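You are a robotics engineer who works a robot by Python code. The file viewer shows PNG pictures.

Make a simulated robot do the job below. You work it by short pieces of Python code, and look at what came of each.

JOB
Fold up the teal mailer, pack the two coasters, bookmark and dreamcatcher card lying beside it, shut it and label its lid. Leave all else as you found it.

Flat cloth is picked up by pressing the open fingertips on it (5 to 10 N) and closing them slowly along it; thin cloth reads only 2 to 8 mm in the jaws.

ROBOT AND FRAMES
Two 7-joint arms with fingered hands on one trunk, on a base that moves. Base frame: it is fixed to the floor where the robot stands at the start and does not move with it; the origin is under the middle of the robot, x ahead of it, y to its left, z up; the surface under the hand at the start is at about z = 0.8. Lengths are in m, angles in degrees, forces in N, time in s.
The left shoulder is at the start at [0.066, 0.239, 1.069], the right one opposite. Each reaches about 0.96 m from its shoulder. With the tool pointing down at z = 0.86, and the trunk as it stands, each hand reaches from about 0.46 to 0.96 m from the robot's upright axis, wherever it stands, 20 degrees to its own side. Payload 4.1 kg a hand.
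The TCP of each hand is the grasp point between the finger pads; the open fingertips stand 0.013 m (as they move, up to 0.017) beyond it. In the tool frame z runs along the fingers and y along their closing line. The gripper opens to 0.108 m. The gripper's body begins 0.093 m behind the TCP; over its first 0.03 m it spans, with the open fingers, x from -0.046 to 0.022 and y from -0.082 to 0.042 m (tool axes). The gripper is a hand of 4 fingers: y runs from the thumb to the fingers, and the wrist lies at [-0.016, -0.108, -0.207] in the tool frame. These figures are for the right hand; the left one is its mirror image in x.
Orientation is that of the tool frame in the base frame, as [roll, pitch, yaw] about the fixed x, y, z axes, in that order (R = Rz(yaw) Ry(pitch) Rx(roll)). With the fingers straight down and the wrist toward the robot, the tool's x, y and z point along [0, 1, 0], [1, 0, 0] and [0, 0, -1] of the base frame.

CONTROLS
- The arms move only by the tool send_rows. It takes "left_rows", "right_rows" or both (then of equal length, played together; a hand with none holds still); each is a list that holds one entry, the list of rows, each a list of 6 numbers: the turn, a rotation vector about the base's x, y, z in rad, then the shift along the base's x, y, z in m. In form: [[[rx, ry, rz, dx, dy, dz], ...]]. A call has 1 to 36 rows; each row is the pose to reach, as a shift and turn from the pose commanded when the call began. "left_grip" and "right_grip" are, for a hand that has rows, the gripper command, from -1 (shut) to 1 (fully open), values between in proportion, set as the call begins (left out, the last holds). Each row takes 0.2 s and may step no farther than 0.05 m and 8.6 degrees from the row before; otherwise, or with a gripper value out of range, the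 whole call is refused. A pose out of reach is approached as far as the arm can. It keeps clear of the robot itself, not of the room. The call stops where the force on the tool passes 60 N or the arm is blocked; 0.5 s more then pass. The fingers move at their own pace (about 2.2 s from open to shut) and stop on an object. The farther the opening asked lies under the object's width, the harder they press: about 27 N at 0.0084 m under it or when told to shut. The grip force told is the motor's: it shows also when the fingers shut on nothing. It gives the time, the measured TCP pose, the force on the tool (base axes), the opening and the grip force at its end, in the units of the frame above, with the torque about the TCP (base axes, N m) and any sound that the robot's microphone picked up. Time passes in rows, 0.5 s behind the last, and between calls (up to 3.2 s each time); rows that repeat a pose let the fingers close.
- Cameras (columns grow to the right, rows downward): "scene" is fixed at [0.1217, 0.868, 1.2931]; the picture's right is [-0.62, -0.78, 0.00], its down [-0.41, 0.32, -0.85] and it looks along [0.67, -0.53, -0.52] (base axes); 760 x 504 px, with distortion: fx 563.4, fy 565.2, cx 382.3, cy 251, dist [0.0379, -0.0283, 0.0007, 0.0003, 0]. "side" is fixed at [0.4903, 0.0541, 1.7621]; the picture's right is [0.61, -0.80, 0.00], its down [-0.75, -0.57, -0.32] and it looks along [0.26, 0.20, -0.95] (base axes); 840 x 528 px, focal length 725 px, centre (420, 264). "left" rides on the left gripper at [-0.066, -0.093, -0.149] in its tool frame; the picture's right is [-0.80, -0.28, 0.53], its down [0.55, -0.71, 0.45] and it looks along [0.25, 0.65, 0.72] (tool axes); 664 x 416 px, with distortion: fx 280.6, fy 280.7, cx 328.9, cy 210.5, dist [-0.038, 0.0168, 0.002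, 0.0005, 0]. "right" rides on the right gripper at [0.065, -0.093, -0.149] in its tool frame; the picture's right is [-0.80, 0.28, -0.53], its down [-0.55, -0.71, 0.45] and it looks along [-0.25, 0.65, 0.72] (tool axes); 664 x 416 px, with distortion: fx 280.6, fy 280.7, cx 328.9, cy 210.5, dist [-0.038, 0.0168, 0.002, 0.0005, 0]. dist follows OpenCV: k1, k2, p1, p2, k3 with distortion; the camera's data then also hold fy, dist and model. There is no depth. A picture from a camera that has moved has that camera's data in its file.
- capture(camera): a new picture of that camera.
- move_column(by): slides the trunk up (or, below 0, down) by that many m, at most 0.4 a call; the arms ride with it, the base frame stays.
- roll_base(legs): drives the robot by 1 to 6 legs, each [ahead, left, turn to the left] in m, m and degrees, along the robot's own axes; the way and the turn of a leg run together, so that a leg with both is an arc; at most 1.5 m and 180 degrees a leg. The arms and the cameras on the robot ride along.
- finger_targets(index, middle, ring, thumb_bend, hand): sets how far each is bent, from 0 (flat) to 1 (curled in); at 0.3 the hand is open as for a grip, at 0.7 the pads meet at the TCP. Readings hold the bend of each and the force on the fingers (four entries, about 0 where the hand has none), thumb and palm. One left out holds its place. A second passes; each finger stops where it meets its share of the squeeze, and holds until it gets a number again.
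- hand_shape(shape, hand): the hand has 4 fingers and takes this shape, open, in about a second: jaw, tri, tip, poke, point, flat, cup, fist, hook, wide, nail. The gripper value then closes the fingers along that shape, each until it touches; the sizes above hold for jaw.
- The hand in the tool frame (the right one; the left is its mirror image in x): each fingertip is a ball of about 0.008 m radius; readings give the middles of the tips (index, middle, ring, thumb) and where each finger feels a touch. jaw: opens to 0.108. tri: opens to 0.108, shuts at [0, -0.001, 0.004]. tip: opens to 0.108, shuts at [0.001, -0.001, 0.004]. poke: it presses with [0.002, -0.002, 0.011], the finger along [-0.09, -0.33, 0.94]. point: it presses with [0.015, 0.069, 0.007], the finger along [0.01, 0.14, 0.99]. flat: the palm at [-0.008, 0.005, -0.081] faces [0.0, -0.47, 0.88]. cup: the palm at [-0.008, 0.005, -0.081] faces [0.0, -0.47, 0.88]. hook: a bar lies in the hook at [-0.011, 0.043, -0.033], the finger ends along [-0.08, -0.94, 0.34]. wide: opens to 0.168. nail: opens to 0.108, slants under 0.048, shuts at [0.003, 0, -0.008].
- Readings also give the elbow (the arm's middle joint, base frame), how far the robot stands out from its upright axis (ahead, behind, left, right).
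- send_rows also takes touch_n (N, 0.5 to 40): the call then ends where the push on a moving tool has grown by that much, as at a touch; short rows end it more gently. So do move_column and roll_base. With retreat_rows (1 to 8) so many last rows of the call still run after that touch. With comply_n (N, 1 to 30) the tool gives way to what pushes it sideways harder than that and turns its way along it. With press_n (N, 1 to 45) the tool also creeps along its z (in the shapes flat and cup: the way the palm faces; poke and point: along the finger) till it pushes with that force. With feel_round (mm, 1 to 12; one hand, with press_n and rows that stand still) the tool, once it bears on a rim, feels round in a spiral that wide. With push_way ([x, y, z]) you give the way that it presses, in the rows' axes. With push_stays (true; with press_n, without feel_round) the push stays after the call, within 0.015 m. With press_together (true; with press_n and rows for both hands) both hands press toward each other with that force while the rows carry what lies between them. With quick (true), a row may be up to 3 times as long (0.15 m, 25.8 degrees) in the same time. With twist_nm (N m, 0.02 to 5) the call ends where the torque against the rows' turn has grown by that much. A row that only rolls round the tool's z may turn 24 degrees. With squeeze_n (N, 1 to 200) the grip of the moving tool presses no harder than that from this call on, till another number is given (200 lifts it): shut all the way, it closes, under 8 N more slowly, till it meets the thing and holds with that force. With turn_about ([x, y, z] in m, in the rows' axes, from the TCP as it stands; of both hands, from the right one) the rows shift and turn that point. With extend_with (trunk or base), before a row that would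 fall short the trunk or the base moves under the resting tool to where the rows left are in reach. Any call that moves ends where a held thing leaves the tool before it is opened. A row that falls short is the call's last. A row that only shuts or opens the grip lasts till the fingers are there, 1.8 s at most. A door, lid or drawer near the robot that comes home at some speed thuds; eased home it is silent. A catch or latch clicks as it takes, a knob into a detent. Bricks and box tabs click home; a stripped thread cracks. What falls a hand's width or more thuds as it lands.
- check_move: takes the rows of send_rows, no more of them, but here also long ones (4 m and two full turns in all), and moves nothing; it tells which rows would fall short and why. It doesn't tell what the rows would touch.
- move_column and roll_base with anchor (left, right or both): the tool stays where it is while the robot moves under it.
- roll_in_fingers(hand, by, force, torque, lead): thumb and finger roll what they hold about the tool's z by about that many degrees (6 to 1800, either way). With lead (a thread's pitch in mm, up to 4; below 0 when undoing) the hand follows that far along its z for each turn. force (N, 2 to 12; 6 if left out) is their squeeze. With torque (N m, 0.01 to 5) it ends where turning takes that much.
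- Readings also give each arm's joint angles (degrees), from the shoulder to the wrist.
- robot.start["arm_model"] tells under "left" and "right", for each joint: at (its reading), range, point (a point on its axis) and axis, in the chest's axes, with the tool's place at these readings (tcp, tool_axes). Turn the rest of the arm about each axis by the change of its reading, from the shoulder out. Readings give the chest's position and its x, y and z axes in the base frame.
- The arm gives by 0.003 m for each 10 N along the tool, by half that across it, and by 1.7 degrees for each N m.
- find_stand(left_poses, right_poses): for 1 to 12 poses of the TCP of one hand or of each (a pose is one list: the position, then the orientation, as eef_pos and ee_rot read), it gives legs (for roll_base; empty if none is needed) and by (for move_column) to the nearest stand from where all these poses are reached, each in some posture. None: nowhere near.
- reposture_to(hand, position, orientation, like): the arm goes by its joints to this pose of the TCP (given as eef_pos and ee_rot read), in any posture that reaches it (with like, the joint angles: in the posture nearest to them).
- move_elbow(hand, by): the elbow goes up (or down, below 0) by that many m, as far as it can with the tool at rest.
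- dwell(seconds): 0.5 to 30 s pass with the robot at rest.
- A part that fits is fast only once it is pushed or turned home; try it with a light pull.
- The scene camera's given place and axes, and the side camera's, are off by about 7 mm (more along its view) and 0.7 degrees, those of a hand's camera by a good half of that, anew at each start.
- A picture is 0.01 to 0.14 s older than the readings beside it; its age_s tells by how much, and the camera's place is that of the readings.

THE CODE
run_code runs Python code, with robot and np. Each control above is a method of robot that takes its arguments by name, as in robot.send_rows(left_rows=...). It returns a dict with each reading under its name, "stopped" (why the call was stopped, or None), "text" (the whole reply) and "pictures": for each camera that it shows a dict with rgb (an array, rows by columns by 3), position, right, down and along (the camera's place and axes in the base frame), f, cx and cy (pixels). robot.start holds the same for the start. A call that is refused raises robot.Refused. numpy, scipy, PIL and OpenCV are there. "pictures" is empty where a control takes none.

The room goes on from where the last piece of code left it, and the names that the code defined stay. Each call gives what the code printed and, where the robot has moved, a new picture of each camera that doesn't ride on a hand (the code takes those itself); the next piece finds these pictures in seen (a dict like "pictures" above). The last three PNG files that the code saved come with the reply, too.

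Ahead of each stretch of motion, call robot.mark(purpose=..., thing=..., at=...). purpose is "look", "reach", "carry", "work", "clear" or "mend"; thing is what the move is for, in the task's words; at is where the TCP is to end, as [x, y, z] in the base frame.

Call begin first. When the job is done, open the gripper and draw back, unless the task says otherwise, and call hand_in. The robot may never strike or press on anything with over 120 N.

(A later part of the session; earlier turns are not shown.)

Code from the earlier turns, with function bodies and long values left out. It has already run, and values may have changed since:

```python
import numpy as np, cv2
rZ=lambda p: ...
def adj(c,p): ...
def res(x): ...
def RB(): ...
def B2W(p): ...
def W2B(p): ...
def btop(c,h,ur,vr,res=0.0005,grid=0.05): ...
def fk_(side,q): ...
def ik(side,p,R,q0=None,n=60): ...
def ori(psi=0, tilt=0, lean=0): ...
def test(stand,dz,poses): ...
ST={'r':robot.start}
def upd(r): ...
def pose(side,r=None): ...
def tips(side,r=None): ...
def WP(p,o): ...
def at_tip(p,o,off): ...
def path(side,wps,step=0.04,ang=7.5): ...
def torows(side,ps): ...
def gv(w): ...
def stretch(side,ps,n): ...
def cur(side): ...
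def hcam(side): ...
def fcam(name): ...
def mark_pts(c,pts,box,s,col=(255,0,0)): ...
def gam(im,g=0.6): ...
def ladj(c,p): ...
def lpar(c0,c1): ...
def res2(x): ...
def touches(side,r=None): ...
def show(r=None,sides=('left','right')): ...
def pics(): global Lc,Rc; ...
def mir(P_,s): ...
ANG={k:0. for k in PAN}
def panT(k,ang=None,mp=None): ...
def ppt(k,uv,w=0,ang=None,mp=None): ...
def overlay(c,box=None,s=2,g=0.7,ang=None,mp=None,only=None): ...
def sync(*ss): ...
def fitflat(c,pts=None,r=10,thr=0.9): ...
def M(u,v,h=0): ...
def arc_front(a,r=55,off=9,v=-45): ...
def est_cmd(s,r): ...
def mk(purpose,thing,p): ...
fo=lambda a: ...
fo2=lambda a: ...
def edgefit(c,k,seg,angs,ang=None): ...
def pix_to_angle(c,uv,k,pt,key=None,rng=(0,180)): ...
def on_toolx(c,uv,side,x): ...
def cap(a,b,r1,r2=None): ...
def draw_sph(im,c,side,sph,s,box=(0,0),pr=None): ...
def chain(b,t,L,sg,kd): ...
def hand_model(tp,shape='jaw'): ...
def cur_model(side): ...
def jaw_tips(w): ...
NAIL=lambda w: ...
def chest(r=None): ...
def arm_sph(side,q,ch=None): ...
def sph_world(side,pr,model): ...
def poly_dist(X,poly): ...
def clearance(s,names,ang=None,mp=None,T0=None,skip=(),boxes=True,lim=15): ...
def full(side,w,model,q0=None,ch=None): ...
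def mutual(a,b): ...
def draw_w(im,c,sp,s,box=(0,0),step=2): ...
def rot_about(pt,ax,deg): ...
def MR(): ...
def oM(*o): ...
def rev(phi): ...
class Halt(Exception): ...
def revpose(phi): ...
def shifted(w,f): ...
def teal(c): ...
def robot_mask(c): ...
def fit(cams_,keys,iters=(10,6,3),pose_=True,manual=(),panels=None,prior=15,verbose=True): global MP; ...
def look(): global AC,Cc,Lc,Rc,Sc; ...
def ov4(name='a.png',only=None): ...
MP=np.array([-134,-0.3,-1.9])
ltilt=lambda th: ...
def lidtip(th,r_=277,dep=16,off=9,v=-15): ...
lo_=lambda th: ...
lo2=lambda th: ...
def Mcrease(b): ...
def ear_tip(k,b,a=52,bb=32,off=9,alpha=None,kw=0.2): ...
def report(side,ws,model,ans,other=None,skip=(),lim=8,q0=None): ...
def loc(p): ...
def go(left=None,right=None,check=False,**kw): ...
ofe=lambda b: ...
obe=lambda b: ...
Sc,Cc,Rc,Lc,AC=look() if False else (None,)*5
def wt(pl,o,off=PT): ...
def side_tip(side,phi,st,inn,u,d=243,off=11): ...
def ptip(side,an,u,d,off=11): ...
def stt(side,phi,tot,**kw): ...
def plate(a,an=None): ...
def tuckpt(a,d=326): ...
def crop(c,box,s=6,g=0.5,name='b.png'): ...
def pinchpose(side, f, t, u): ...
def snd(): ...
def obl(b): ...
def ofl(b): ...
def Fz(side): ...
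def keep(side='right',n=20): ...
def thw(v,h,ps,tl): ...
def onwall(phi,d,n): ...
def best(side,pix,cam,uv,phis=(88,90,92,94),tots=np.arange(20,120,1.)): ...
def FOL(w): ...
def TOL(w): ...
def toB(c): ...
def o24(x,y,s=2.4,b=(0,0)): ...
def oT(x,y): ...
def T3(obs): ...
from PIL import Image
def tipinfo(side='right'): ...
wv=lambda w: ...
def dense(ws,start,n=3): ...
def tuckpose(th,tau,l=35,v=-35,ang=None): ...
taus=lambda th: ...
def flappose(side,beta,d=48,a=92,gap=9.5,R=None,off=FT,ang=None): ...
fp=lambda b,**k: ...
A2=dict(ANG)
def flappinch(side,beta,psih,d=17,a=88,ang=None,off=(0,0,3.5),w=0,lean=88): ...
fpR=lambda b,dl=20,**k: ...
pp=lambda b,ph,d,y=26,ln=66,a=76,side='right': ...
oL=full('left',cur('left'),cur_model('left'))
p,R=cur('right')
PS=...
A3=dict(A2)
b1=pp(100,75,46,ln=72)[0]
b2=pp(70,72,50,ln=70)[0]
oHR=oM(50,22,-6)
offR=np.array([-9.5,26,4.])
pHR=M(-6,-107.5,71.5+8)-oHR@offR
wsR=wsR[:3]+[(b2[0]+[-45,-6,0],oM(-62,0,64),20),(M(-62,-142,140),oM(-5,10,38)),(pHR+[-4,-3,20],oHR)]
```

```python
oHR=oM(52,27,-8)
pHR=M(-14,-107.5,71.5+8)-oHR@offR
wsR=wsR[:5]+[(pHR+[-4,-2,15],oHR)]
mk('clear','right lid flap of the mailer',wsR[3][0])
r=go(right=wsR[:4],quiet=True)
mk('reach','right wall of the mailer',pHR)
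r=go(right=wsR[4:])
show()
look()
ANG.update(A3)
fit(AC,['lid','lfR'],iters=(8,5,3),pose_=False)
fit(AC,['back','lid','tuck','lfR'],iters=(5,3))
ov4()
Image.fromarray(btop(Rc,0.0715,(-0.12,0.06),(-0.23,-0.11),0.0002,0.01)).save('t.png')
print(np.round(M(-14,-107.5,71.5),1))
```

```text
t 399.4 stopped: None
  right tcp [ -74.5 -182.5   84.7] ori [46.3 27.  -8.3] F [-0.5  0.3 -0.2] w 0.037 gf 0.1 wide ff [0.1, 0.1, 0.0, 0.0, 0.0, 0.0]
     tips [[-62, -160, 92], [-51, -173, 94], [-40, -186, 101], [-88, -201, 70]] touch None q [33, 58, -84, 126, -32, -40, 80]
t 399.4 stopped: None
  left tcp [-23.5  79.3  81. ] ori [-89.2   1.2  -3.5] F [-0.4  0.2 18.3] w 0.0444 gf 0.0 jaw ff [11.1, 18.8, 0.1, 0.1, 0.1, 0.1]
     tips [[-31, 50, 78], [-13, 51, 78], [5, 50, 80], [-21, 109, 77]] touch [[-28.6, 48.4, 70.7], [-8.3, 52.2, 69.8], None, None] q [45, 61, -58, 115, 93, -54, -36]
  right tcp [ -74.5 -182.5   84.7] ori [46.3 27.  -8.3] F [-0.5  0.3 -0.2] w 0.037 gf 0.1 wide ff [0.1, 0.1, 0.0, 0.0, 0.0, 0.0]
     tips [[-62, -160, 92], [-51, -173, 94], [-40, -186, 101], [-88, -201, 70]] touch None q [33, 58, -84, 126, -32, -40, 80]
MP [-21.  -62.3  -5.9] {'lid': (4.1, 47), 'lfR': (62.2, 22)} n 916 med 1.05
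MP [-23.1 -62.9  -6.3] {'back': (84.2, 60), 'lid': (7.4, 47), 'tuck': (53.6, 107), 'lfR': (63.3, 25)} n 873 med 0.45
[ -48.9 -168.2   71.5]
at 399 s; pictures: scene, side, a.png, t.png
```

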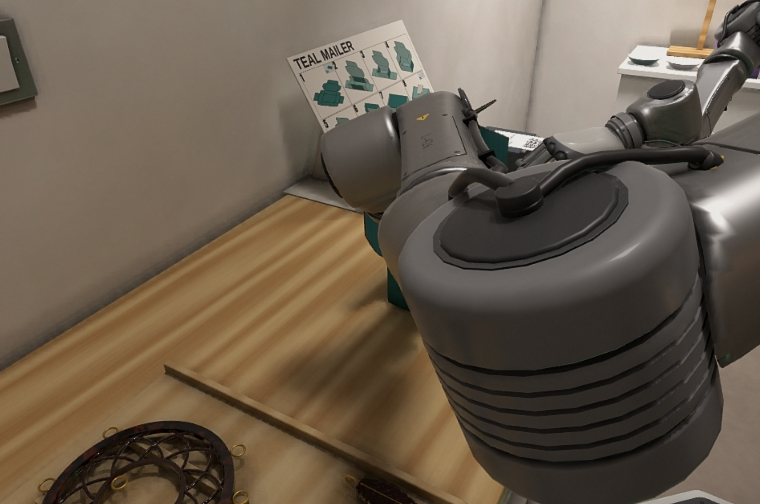

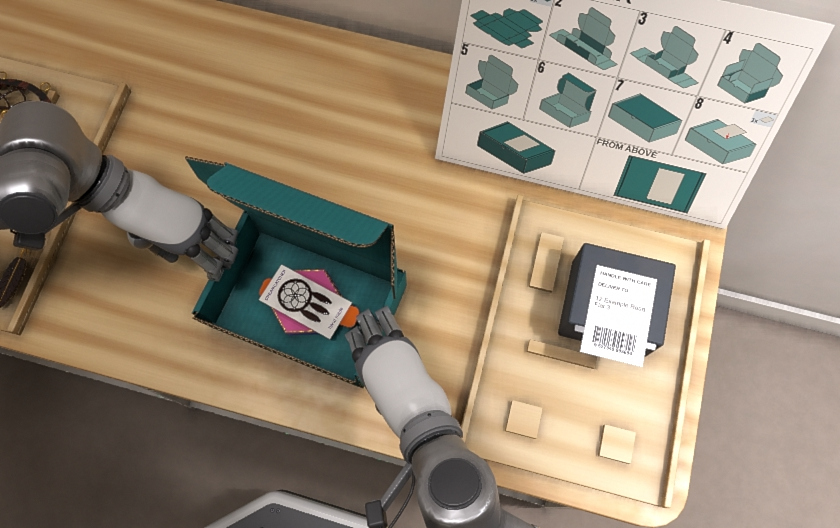

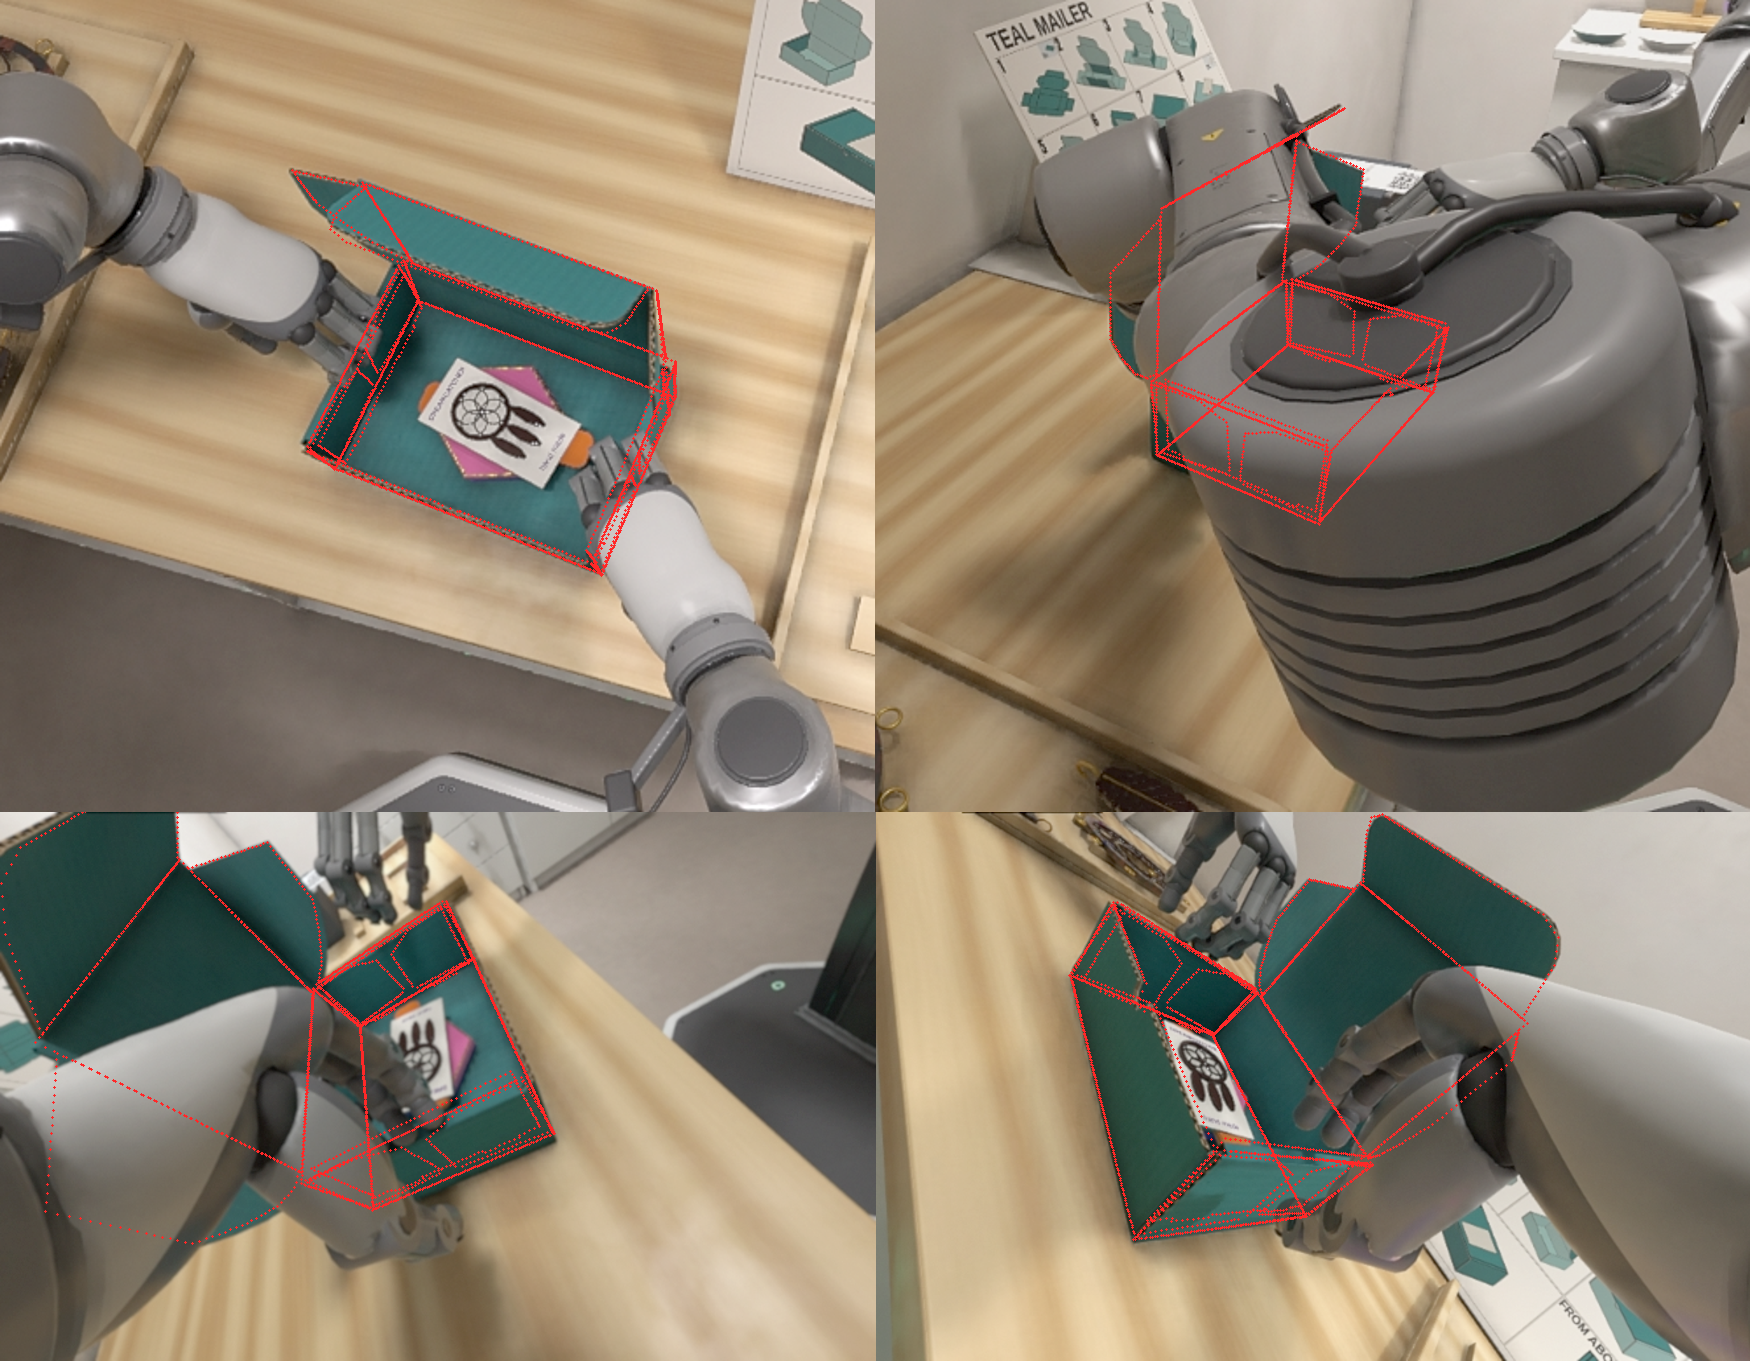

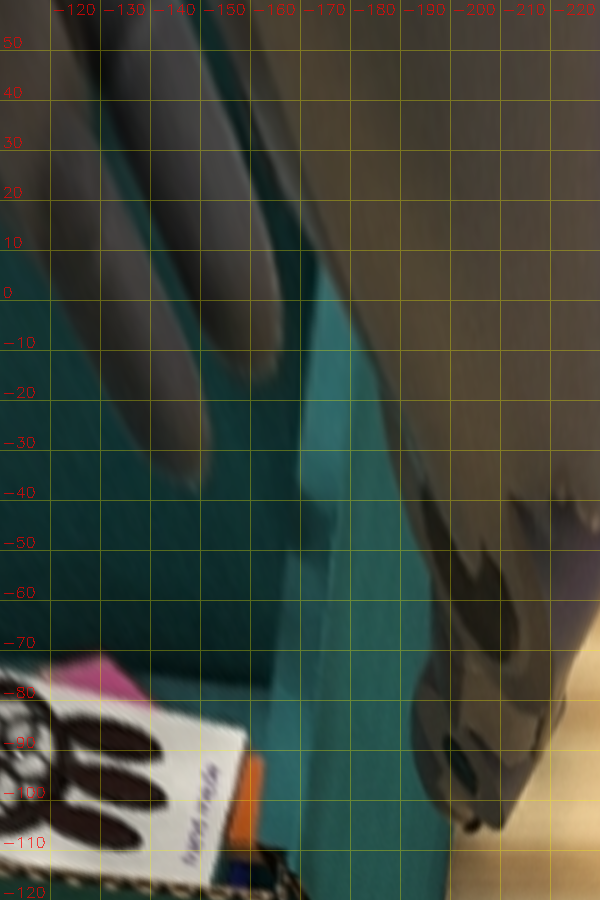

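```python
p,R=cur('right');pHR=p+[1.5,0.5,-12];oHR=R
mk('work','right wall of the mailer',pHR)
r=go(right=[(pHR,oHR,6)],quiet=True)
r=go(right=[(pHR+[0,0,-3],oHR)]*6,press_n=22,push_way=[0,0,-1],push_stays=True)
show()
```

```text
t 402.7 stopped: None
  right tcp [ -72.9 -181.4   66.9] ori [46.6 28.7 -8.8] F [-1.4 -1.8 19.2] w 0.0379 gf 0.1 wide ff [0.8, 22.3, 0.0, 0.0, 0.0, 0.0]
     tips [[-61, -156, 74], [-47, -170, 78], [-39, -185, 84], [-86, -199, 51]] touch [[-62.2, -162.3, 69.8], [-48.5, -166.3, 68.3], None, None] q [30, 57, -82, 122, -38, -37, 83]
t 402.7 stopped: None
  left tcp [-23.9  79.6  80.9] ori [-89.3   1.1  -3.4] F [ 1.6  0.6 17.7] w 0.0446 gf 0.0 jaw ff [8.7, 20.3, 0.0, 0.0, 0.0, 0.0]
     tips [[-32, 51, 78], [-14, 52, 78], [5, 50, 80], [-22, 109, 77]] touch [[-28.5, 48.2, 69.3], [-10.3, 52.0, 69.1], None, None] q [45, 61, -58, 115, 93, -54, -36]
  right tcp [ -72.9 -181.4   66.9] ori [46.6 28.7 -8.8] F [-1.4 -1.8 19.2] w 0.0379 gf 0.1 wide ff [0.8, 22.3, 0.0, 0.0, 0.0, 0.0]
     tips [[-61, -156, 74], [-47, -170, 78], [-39, -185, 84], [-86, -199, 51]] touch [[-62.2, -162.3, 69.8], [-48.5, -166.3, 68.3], None, None] q [30, 57, -82, 122, -38, -37, 83]
at 403 s; pictures: scene, side
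```

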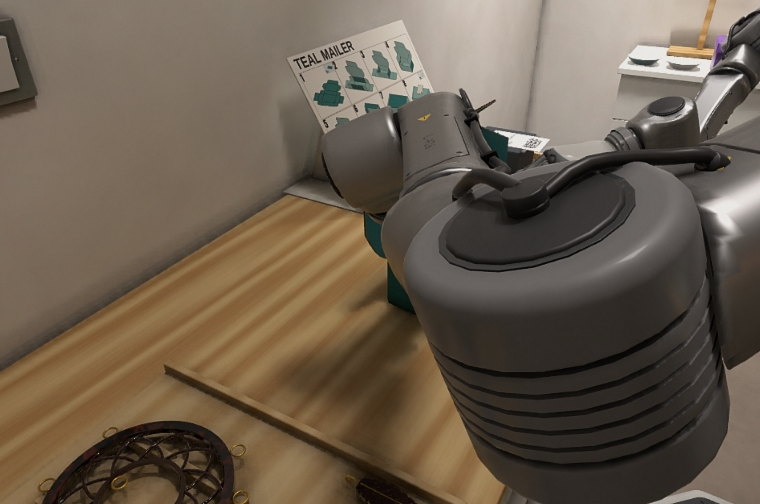

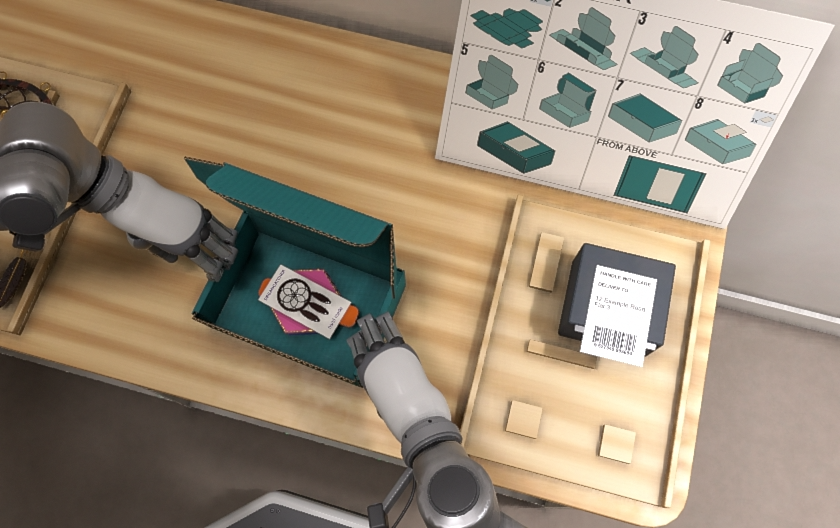

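```python
look()
crop(Lc,(200,30,400,190),6,0.55,'a.png')
crop(Sc,(180,190,420,390),5,0.6,'b.png')
crop(Rc,(120,50,400,330),4,0.6,'c.png')
```

```text
at 403 s; pictures: a.png, b.png, c.png
```

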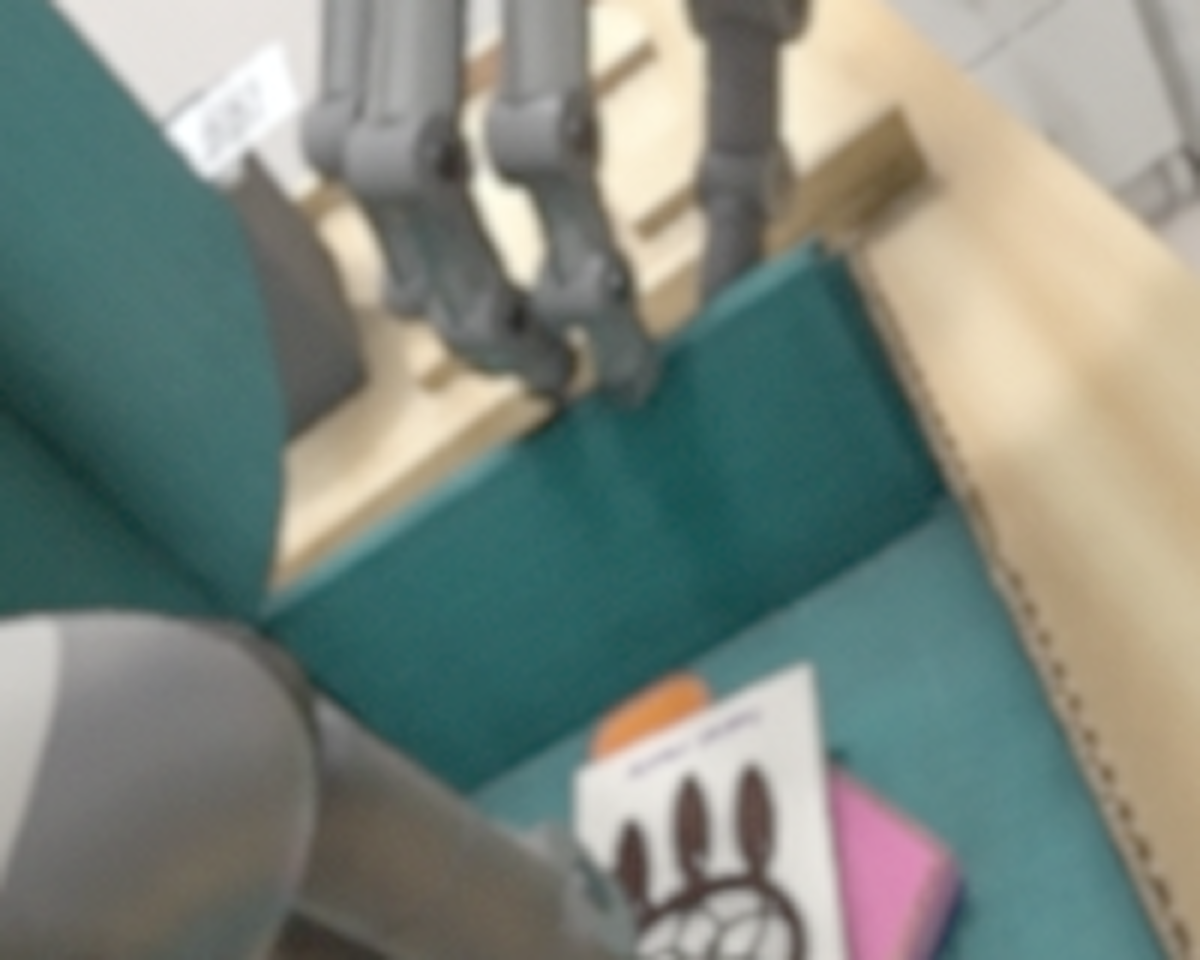

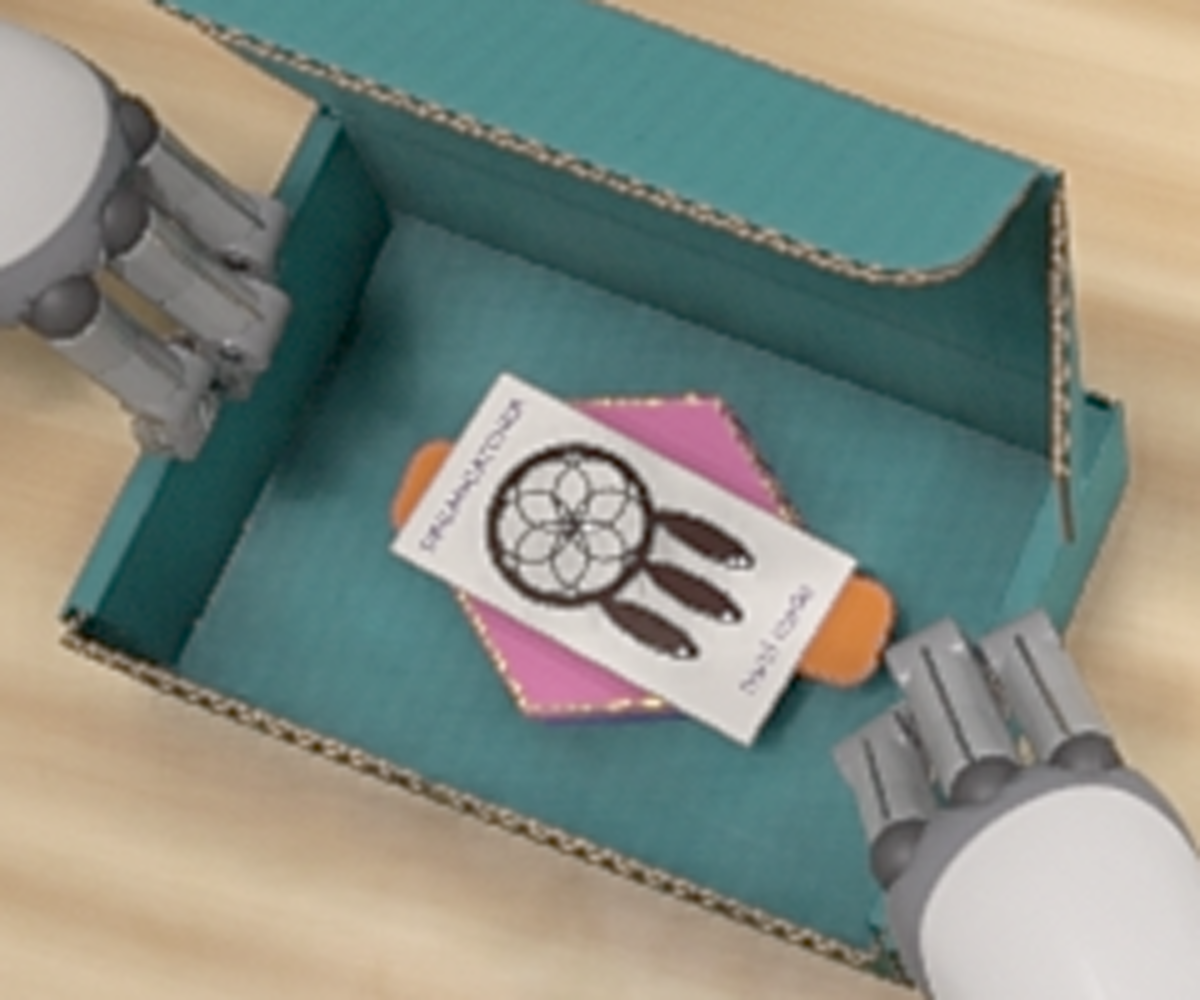

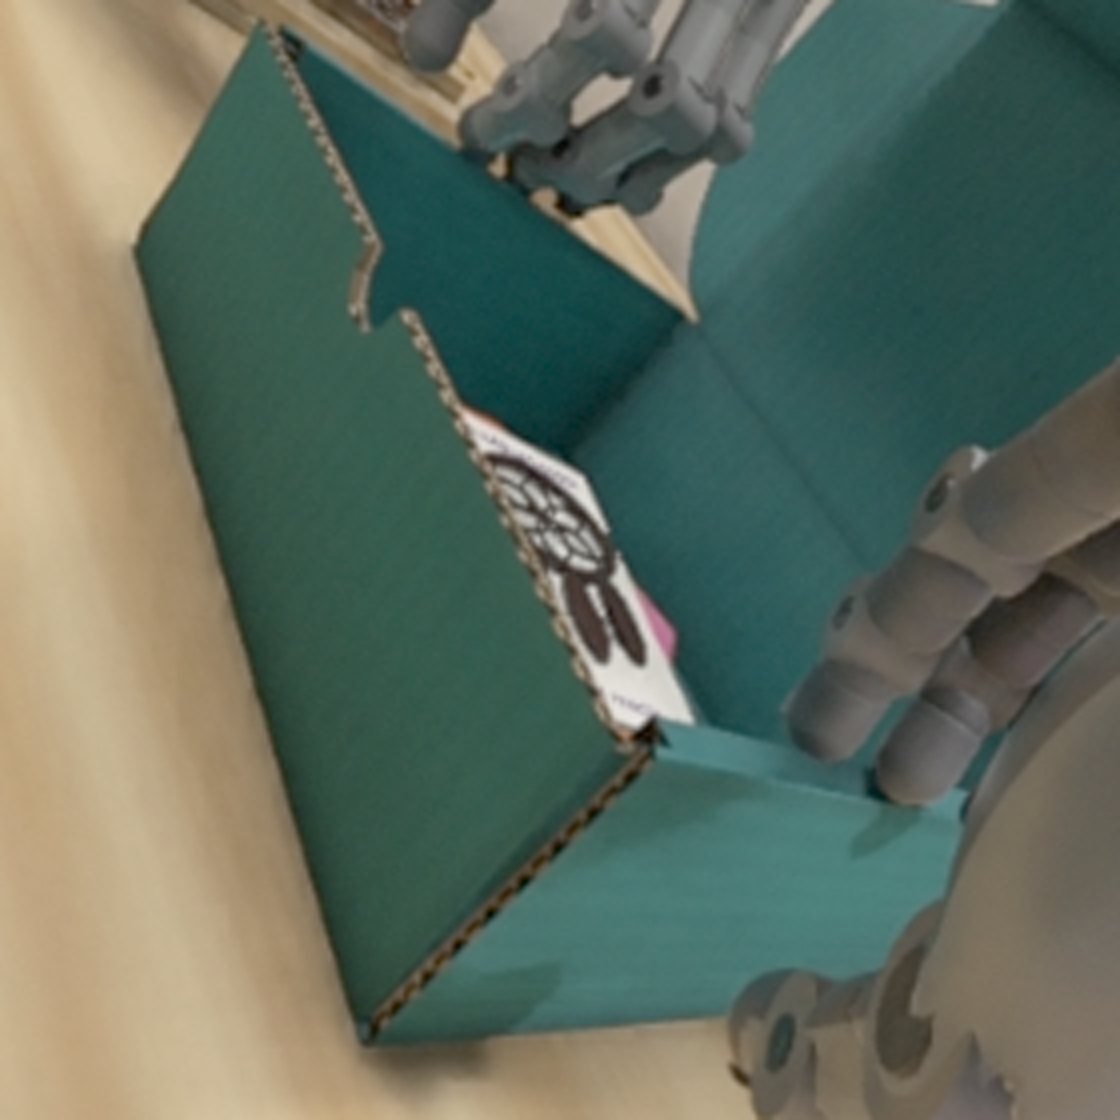

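```python
print(ST.keys())
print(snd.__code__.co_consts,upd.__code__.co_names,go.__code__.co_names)
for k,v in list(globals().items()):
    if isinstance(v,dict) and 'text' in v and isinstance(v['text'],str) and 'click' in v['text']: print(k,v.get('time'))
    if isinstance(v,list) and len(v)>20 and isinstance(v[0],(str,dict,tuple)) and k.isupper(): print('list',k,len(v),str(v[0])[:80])
```

```text
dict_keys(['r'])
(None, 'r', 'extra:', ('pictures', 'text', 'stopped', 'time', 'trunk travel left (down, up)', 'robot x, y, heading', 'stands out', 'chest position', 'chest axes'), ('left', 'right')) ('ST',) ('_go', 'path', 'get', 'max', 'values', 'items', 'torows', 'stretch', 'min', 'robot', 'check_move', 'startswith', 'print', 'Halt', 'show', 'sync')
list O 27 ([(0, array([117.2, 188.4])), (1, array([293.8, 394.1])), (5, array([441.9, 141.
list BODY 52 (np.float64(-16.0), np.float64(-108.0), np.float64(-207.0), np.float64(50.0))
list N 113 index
at 403 s; pictures: none, as the robot has not moved
```

```python
_upd0=upd
SND=[]
def upd(r):
    for k in r:
        if k not in('text','pictures') and ('heard' in k or 'sound' in k or 'micro' in k): SND.append((r.get('time'),r[k]));print('   SOUND',r.get('time'),r[k])
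    return _upd0(r)
p,R=cur('right')
r=go(right=[(p,R)]*6,press_n=35,push_way=[0,0,-1],push_stays=True)
print([l for l in r['text'].split('\n') if 'hear' in l or 'sound' in l])
```

```text
t 404.4 stopped: None
  right tcp [ -73.6 -180.6   66.2] ori [46.7 29.6 -9.1] F [-0.6 -2.6 32.4] w 0.0387 gf 0.0 wide ff [0.6, 34.8, 0.0, 0.0, 0.0, 0.0]
     tips [[-62, -157, 74], [-49, -168, 78], [-40, -184, 83], [-87, -198, 50]] touch [[-63.6, -161.2, 69.2], [-48.7, -165.2, 69.3], None, None] q [28, 56, -80, 121, -40, -36, 84]
[]
at 404 s; pictures: scene, side
```

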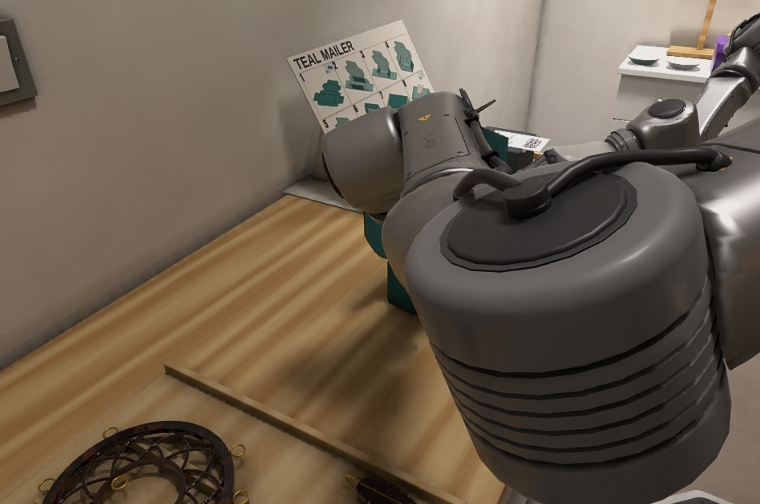

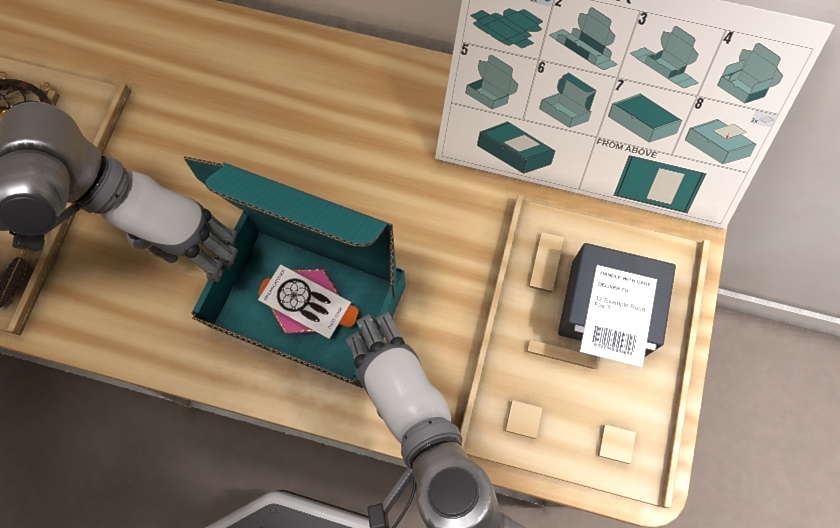

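```python
p,R=cur('right')
r=go(right=[(p,R)]*3,press_n=20,push_way=[0,0,-1],push_stays=True)
look()
fit(AC,['back','lid','tuck','lfR','lfL'],iters=(5,3))
A2=dict(ANG);A2.update(lfL=0)
fpL=lambda b,dl=18,**k:flappinch('left',b,b+dl,lean=66,a=78,**k)
pl,Rl=cur('left')
gL0=fpL(0,dl=8,d=18)[0];gLp=fpL(0,dl=3,d=82)[0]
wsL=[(pl+[0,3,16],Rl,8),(pl+[5,45,45],oM(-62,0,-22)),(gLp[0]+[-14,8,0],oM(-12,0,-60)),gLp,gL0]
oR=full('right',cur('right'),cur_model('right'))
report('left',dense(wsL,(pl,Rl),2)[1:],hand_model(jaw_tips(40)),A2,other=oR,lim=12)
FS=[fpL(b,d=18) for b in (10,30,50,70)]
PS=[pp(b,ph,45,ln=ln,side='left') for b,ph,ln in ((68,83,66),(104,79,68),(142,73,73))]
report('left',[f[0] for f in FS],hand_model(jaw_tips(2)),[f[1] for f in FS],other=oR,lim=0)
report('left',[f[0] for f in PS],hand_model(jaw_tips(36)),[f[1] for f in PS],other=oR,lim=0)
go(left=wsL+[f[0] for f in FS+PS],check=True)
```

```text
t 405.4 stopped: None
  right tcp [ -72.2 -180.    68.9] ori [46.7 28.7 -8.8] F [ 0.4  0.2 26.1] w 0.0352 gf 0.0 wide ff [0.0, 22.4, 0.1, 0.0, 0.0, 0.0]
     tips [[-61, -156, 76], [-48, -169, 79], [-39, -183, 86], [-85, -198, 53]] touch [None, [-48.7, -164.8, 70.3], None, None] q [30, 57, -81, 122, -38, -36, 82]
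MP [-21.7 -61.2  -6.2] {'back': (85.0, 55), 'lid': (6.7, 46), 'tuck': (52.7, 107), 'lfR': (62.7, 30), 'lfL': (3.1, 45)} n 875 med 0.5
0 [-24  85  92] {'indextip/sideL': 9, 'middletip/sideL': 8, 'ringtip/sideL': 11, 'indextip/stripL': 8, 'middletip/stripL': 7, 'ringtip/stripL': 11} ('middle', 'index', 177) [115 -55 -35] 
1 [-21 106 106] {} ('middle', 'middle', 208) [112 -56 -29] 
2 [-19 127 121] {} ('index', 'index', 236) [108 -57 -23] 
3 [ 21 126 135] {'middle/lfL': 8, 'middletip/lfL': 9} ('indextip', 'middle', 258) [ 99 -49 -13] 
4 [ 62 125 149] {'indextip/lfL': 11} ('indextip', 'middle', 286) [ 97 -34   2] 
5 [ 69 121 149] {} ('thumbtip', 'middle', 283) [100 -24   6] 
6 [ 76 117 149] {} ('thumbtip', 'middle', 278) [104 -13  11] 
7 [ 72  85 149] {} ('thumbtip', 'middle', 246) [109   0  15] 
8 [ 68  53 149] {} ('thumbtip', 'middle', 214) [112  12  13] 
0 [ 64  53 149] {'indextip/lfL': 0, 'middletip/lfL': -3, 'ringtip/lfL': -7} ('thumbtip', 'middle', 217) [121  40  -1] 
1 [ 57  51 148] {'indextip/lfL': 0, 'middletip/lfL': -3, 'ringtip/lfL': -7} ('thumbtip', 'middle', 211) [127  73   4] SHORT 0.012
2 [ 51  46 148] {'indextip/lfL': -1, 'middletip/lfL': -3, 'ringtip/lfL': -7} ('arm', 'index', 169) [128  92 -25] 
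3 [ 47  40 148] {'indextip/lfL': -1, 'middletip/lfL': -3, 'ringtip/lfL': -7} ('arm', 'index', 88) [123 113 -30] 
0 [ 25  36 154] {'middletip/lfL': -2, 'ringtip/lfL': -5} ('arm', 'index', 77) [110 -51 123] 
1 [ 13  10 154] {'indextip/lfL': -5, 'middletip/lfL': -1} ('arm', 'index', 86) [110 -48 125] 
2 [ 17 -18 154] {'indextip/lfL': -7, 'middletip/lfL': -1} ('arm', 'cam', 88) [108 -42 130] 
37 rows: every row is in reach
at 405 s; pictures: scene, side
```

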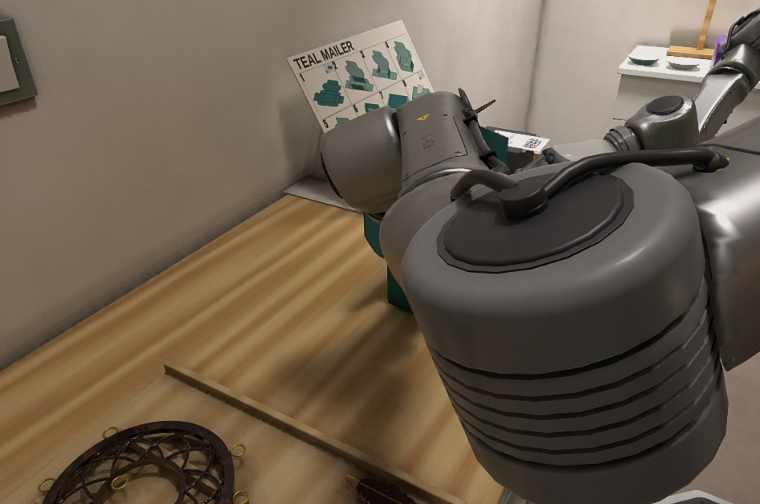

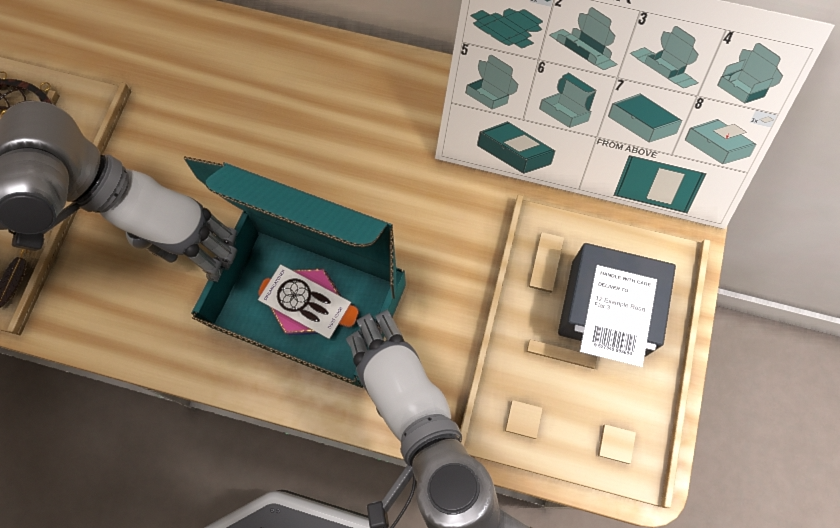

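```python
wsL=[(pl+[0,3,16],Rl,8),(pl+[8,55,45],oM(-60,0,-24)),(gLp[0]+[-14,14,0],oM(-12,0,-60)),gLp]
mk('reach','left lid flap of the mailer',gL0[0])
r=go(left=wsL,lg=40,squeeze_n=20)
show()
look()
fit(AC,['back','lid','tuck','lfR','lfL'],iters=(5,3))
ov4()
```

```text
t 410.3 stopped: None
  left tcp [ 75.3 117.7 145. ] ori [ -3.3   0.2 -66.1] F [ 0.6 -0.4  0.6] w 0.0416 gf 0.1 jaw ff [0.0, 0.0, 0.1, 0.1, 0.0, 0.0]
     tips [[103, 108, 151], [104, 116, 134], [104, 127, 119], [47, 117, 142]] touch None q [34, 68, -51, 105, 130, -13, 11]
t 410.3 stopped: None
  left tcp [ 75.3 117.7 145. ] ori [ -3.3   0.2 -66.1] F [ 0.6 -0.4  0.6] w 0.0416 gf 0.1 jaw ff [0.0, 0.0, 0.1, 0.1, 0.0, 0.0]
     tips [[103, 108, 151], [104, 116, 134], [104, 127, 119], [47, 117, 142]] touch None q [34, 68, -51, 105, 130, -13, 11]
  right tcp [ -72.1 -179.8   68.8] ori [46.6 28.4 -8.6] F [ 2.2  1.1 21. ] w 0.0352 gf 0.1 wide ff [0.0, 20.3, 0.0, 0.1, 0.1, 0.0]
     tips [[-61, -156, 76], [-47, -169, 78], [-38, -183, 85], [-85, -198, 53]] touch [None, [-49.2, -164.6, 69.5], None, None] q [30, 57, -81, 122, -38, -37, 82]
MP [-18.2 -60.3  -6.2] {'back': (88.0, 65), 'lid': (3.7, 104), 'tuck': (52.2, 150), 'lfR': (62.1, 35), 'lfL': (3.1, 74)} n 1020 med 0.74
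at 410 s; pictures: scene, side, a.png
```

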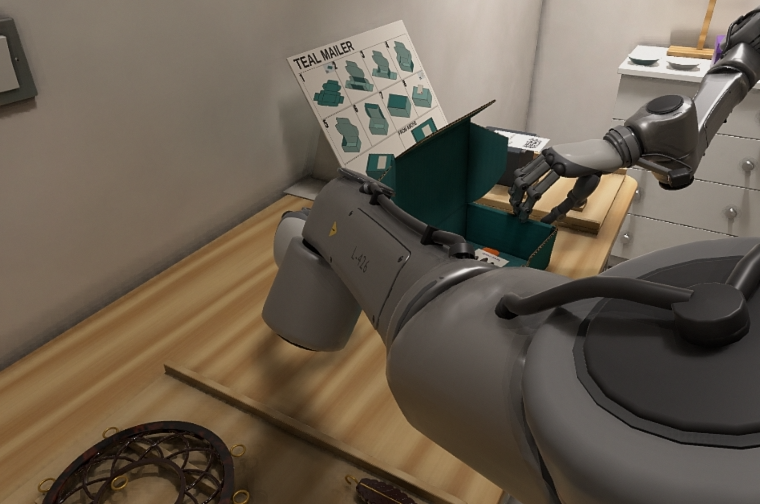

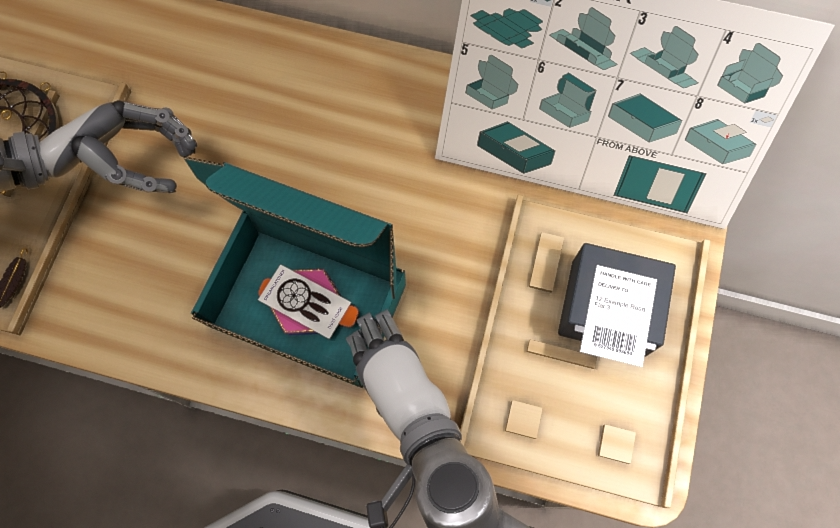

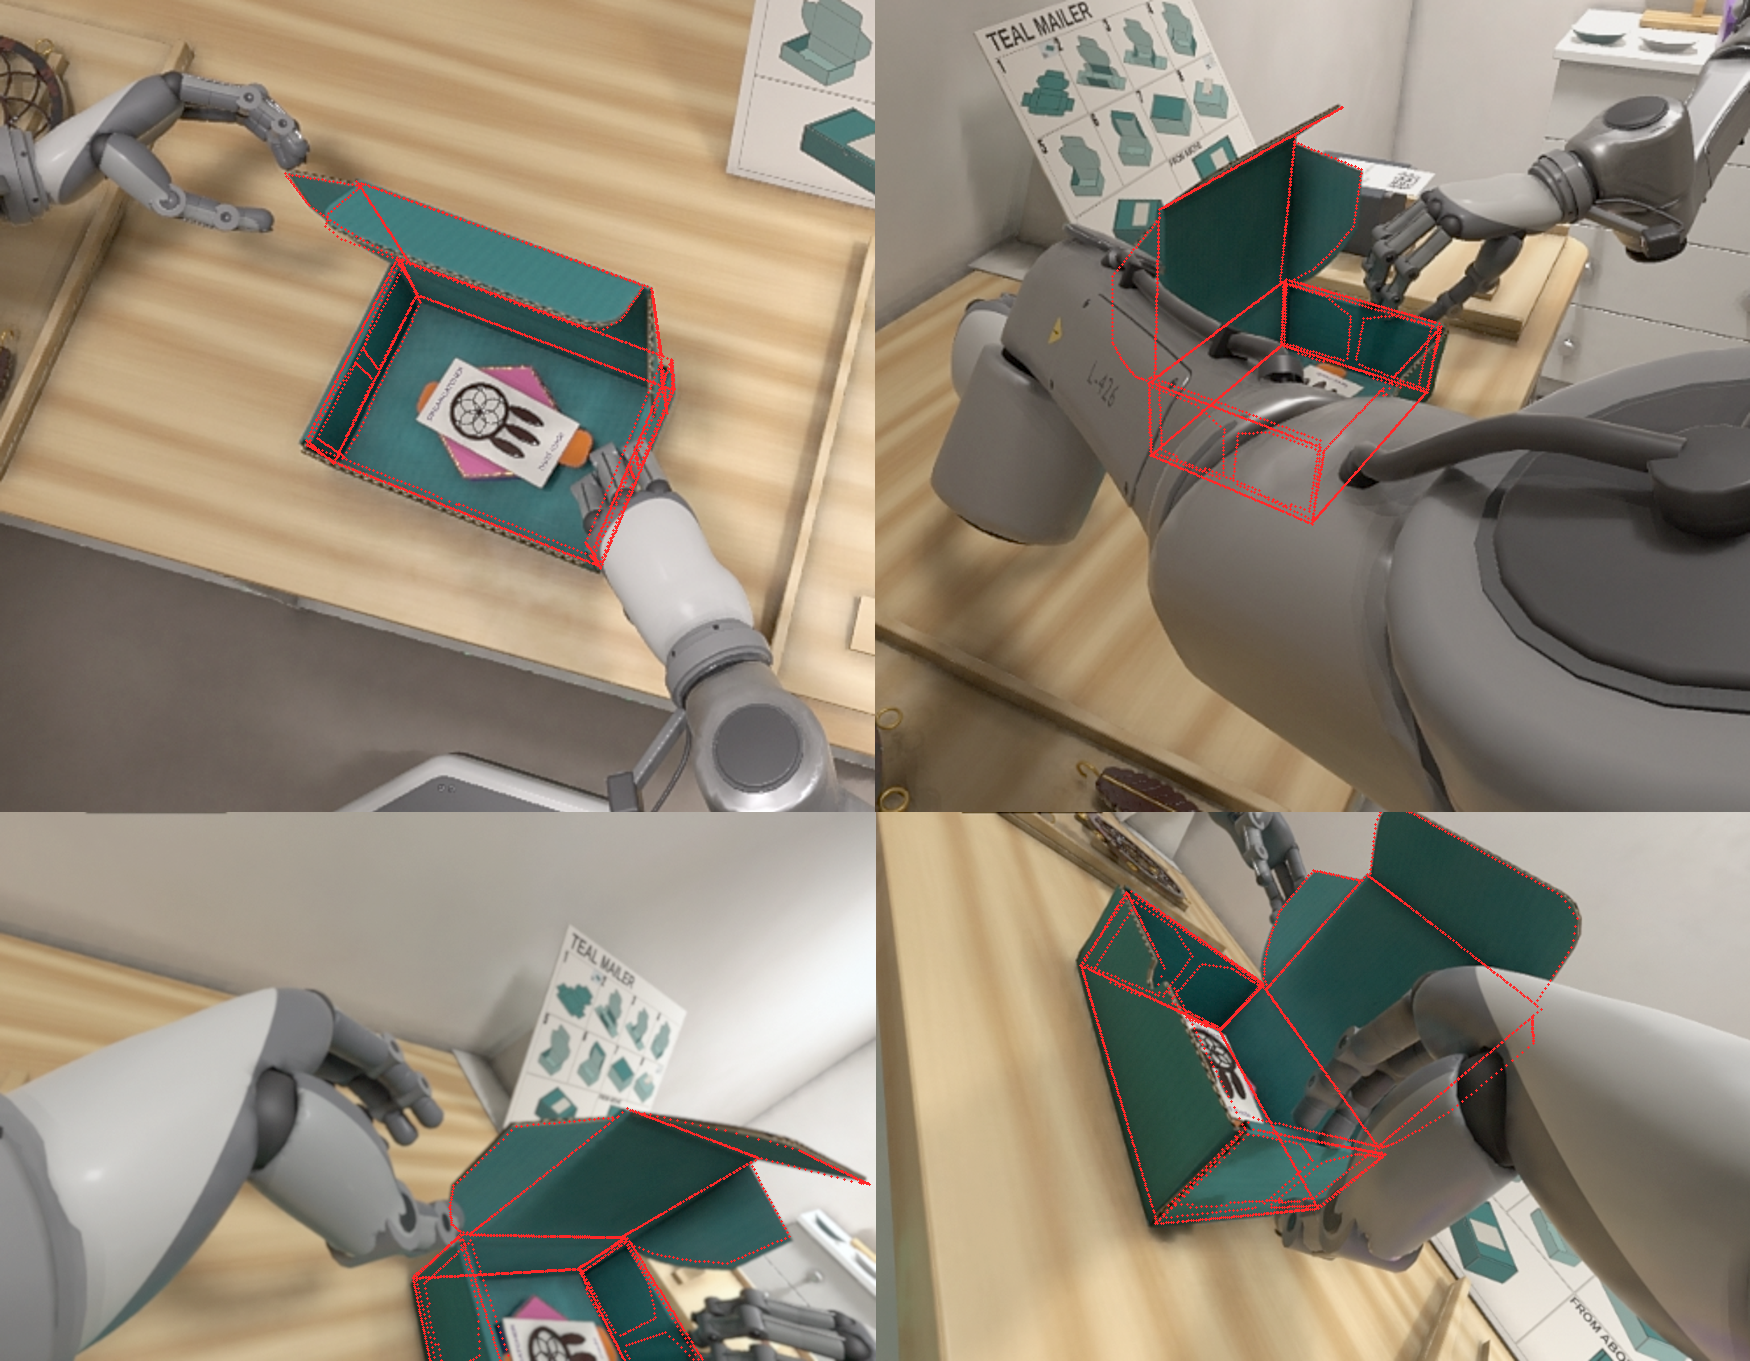

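```python
MP[:]=[-21.3,-60.6,-6.2];A2.update(back=85.3,lid=6.4,lfL=0,lfR=62,tuck=52.5)
sync_l=cur('left')
gL0=fpL(3,dl=10,d=18)[0];gL0=(gL0[0]+[0,0,2],gL0[1])
r=go(left=[(gL0[0],gL0[1],16)],lg=34,quiet=True)
r=go(left=[gL0]*2,lg=0,squeeze_n=20)
tipinfo('left')
```

```text
t 412.7 stopped: None
  left tcp [ 67.3  54.6 151.9] ori [  6.8  -0.2 -66.1] F [ 0.  -0.2 -0.4] w 0.0092 gf 0.1 jaw ff [0.0, 0.0, 0.1, 0.0, 0.1, 0.1]
     tips [[78, 47, 158], [80, 55, 141], [79, 67, 126], [52, 48, 150]] touch None q [59, 70, -87, 116, 145, 20, 9]
tips tool [[-9.1, 9.9, 5.6], [9.9, 13.0, 5.5], [28.0, 13.5, 0.5], [-0.4, -16.2, 4.9]] touch [] bend [0.67, 0.66, 0.66, 0.65] ff [0.0, 0.0, 0.1, 0.0, 0.1, 0.1]
at 413 s; pictures: scene, side
```

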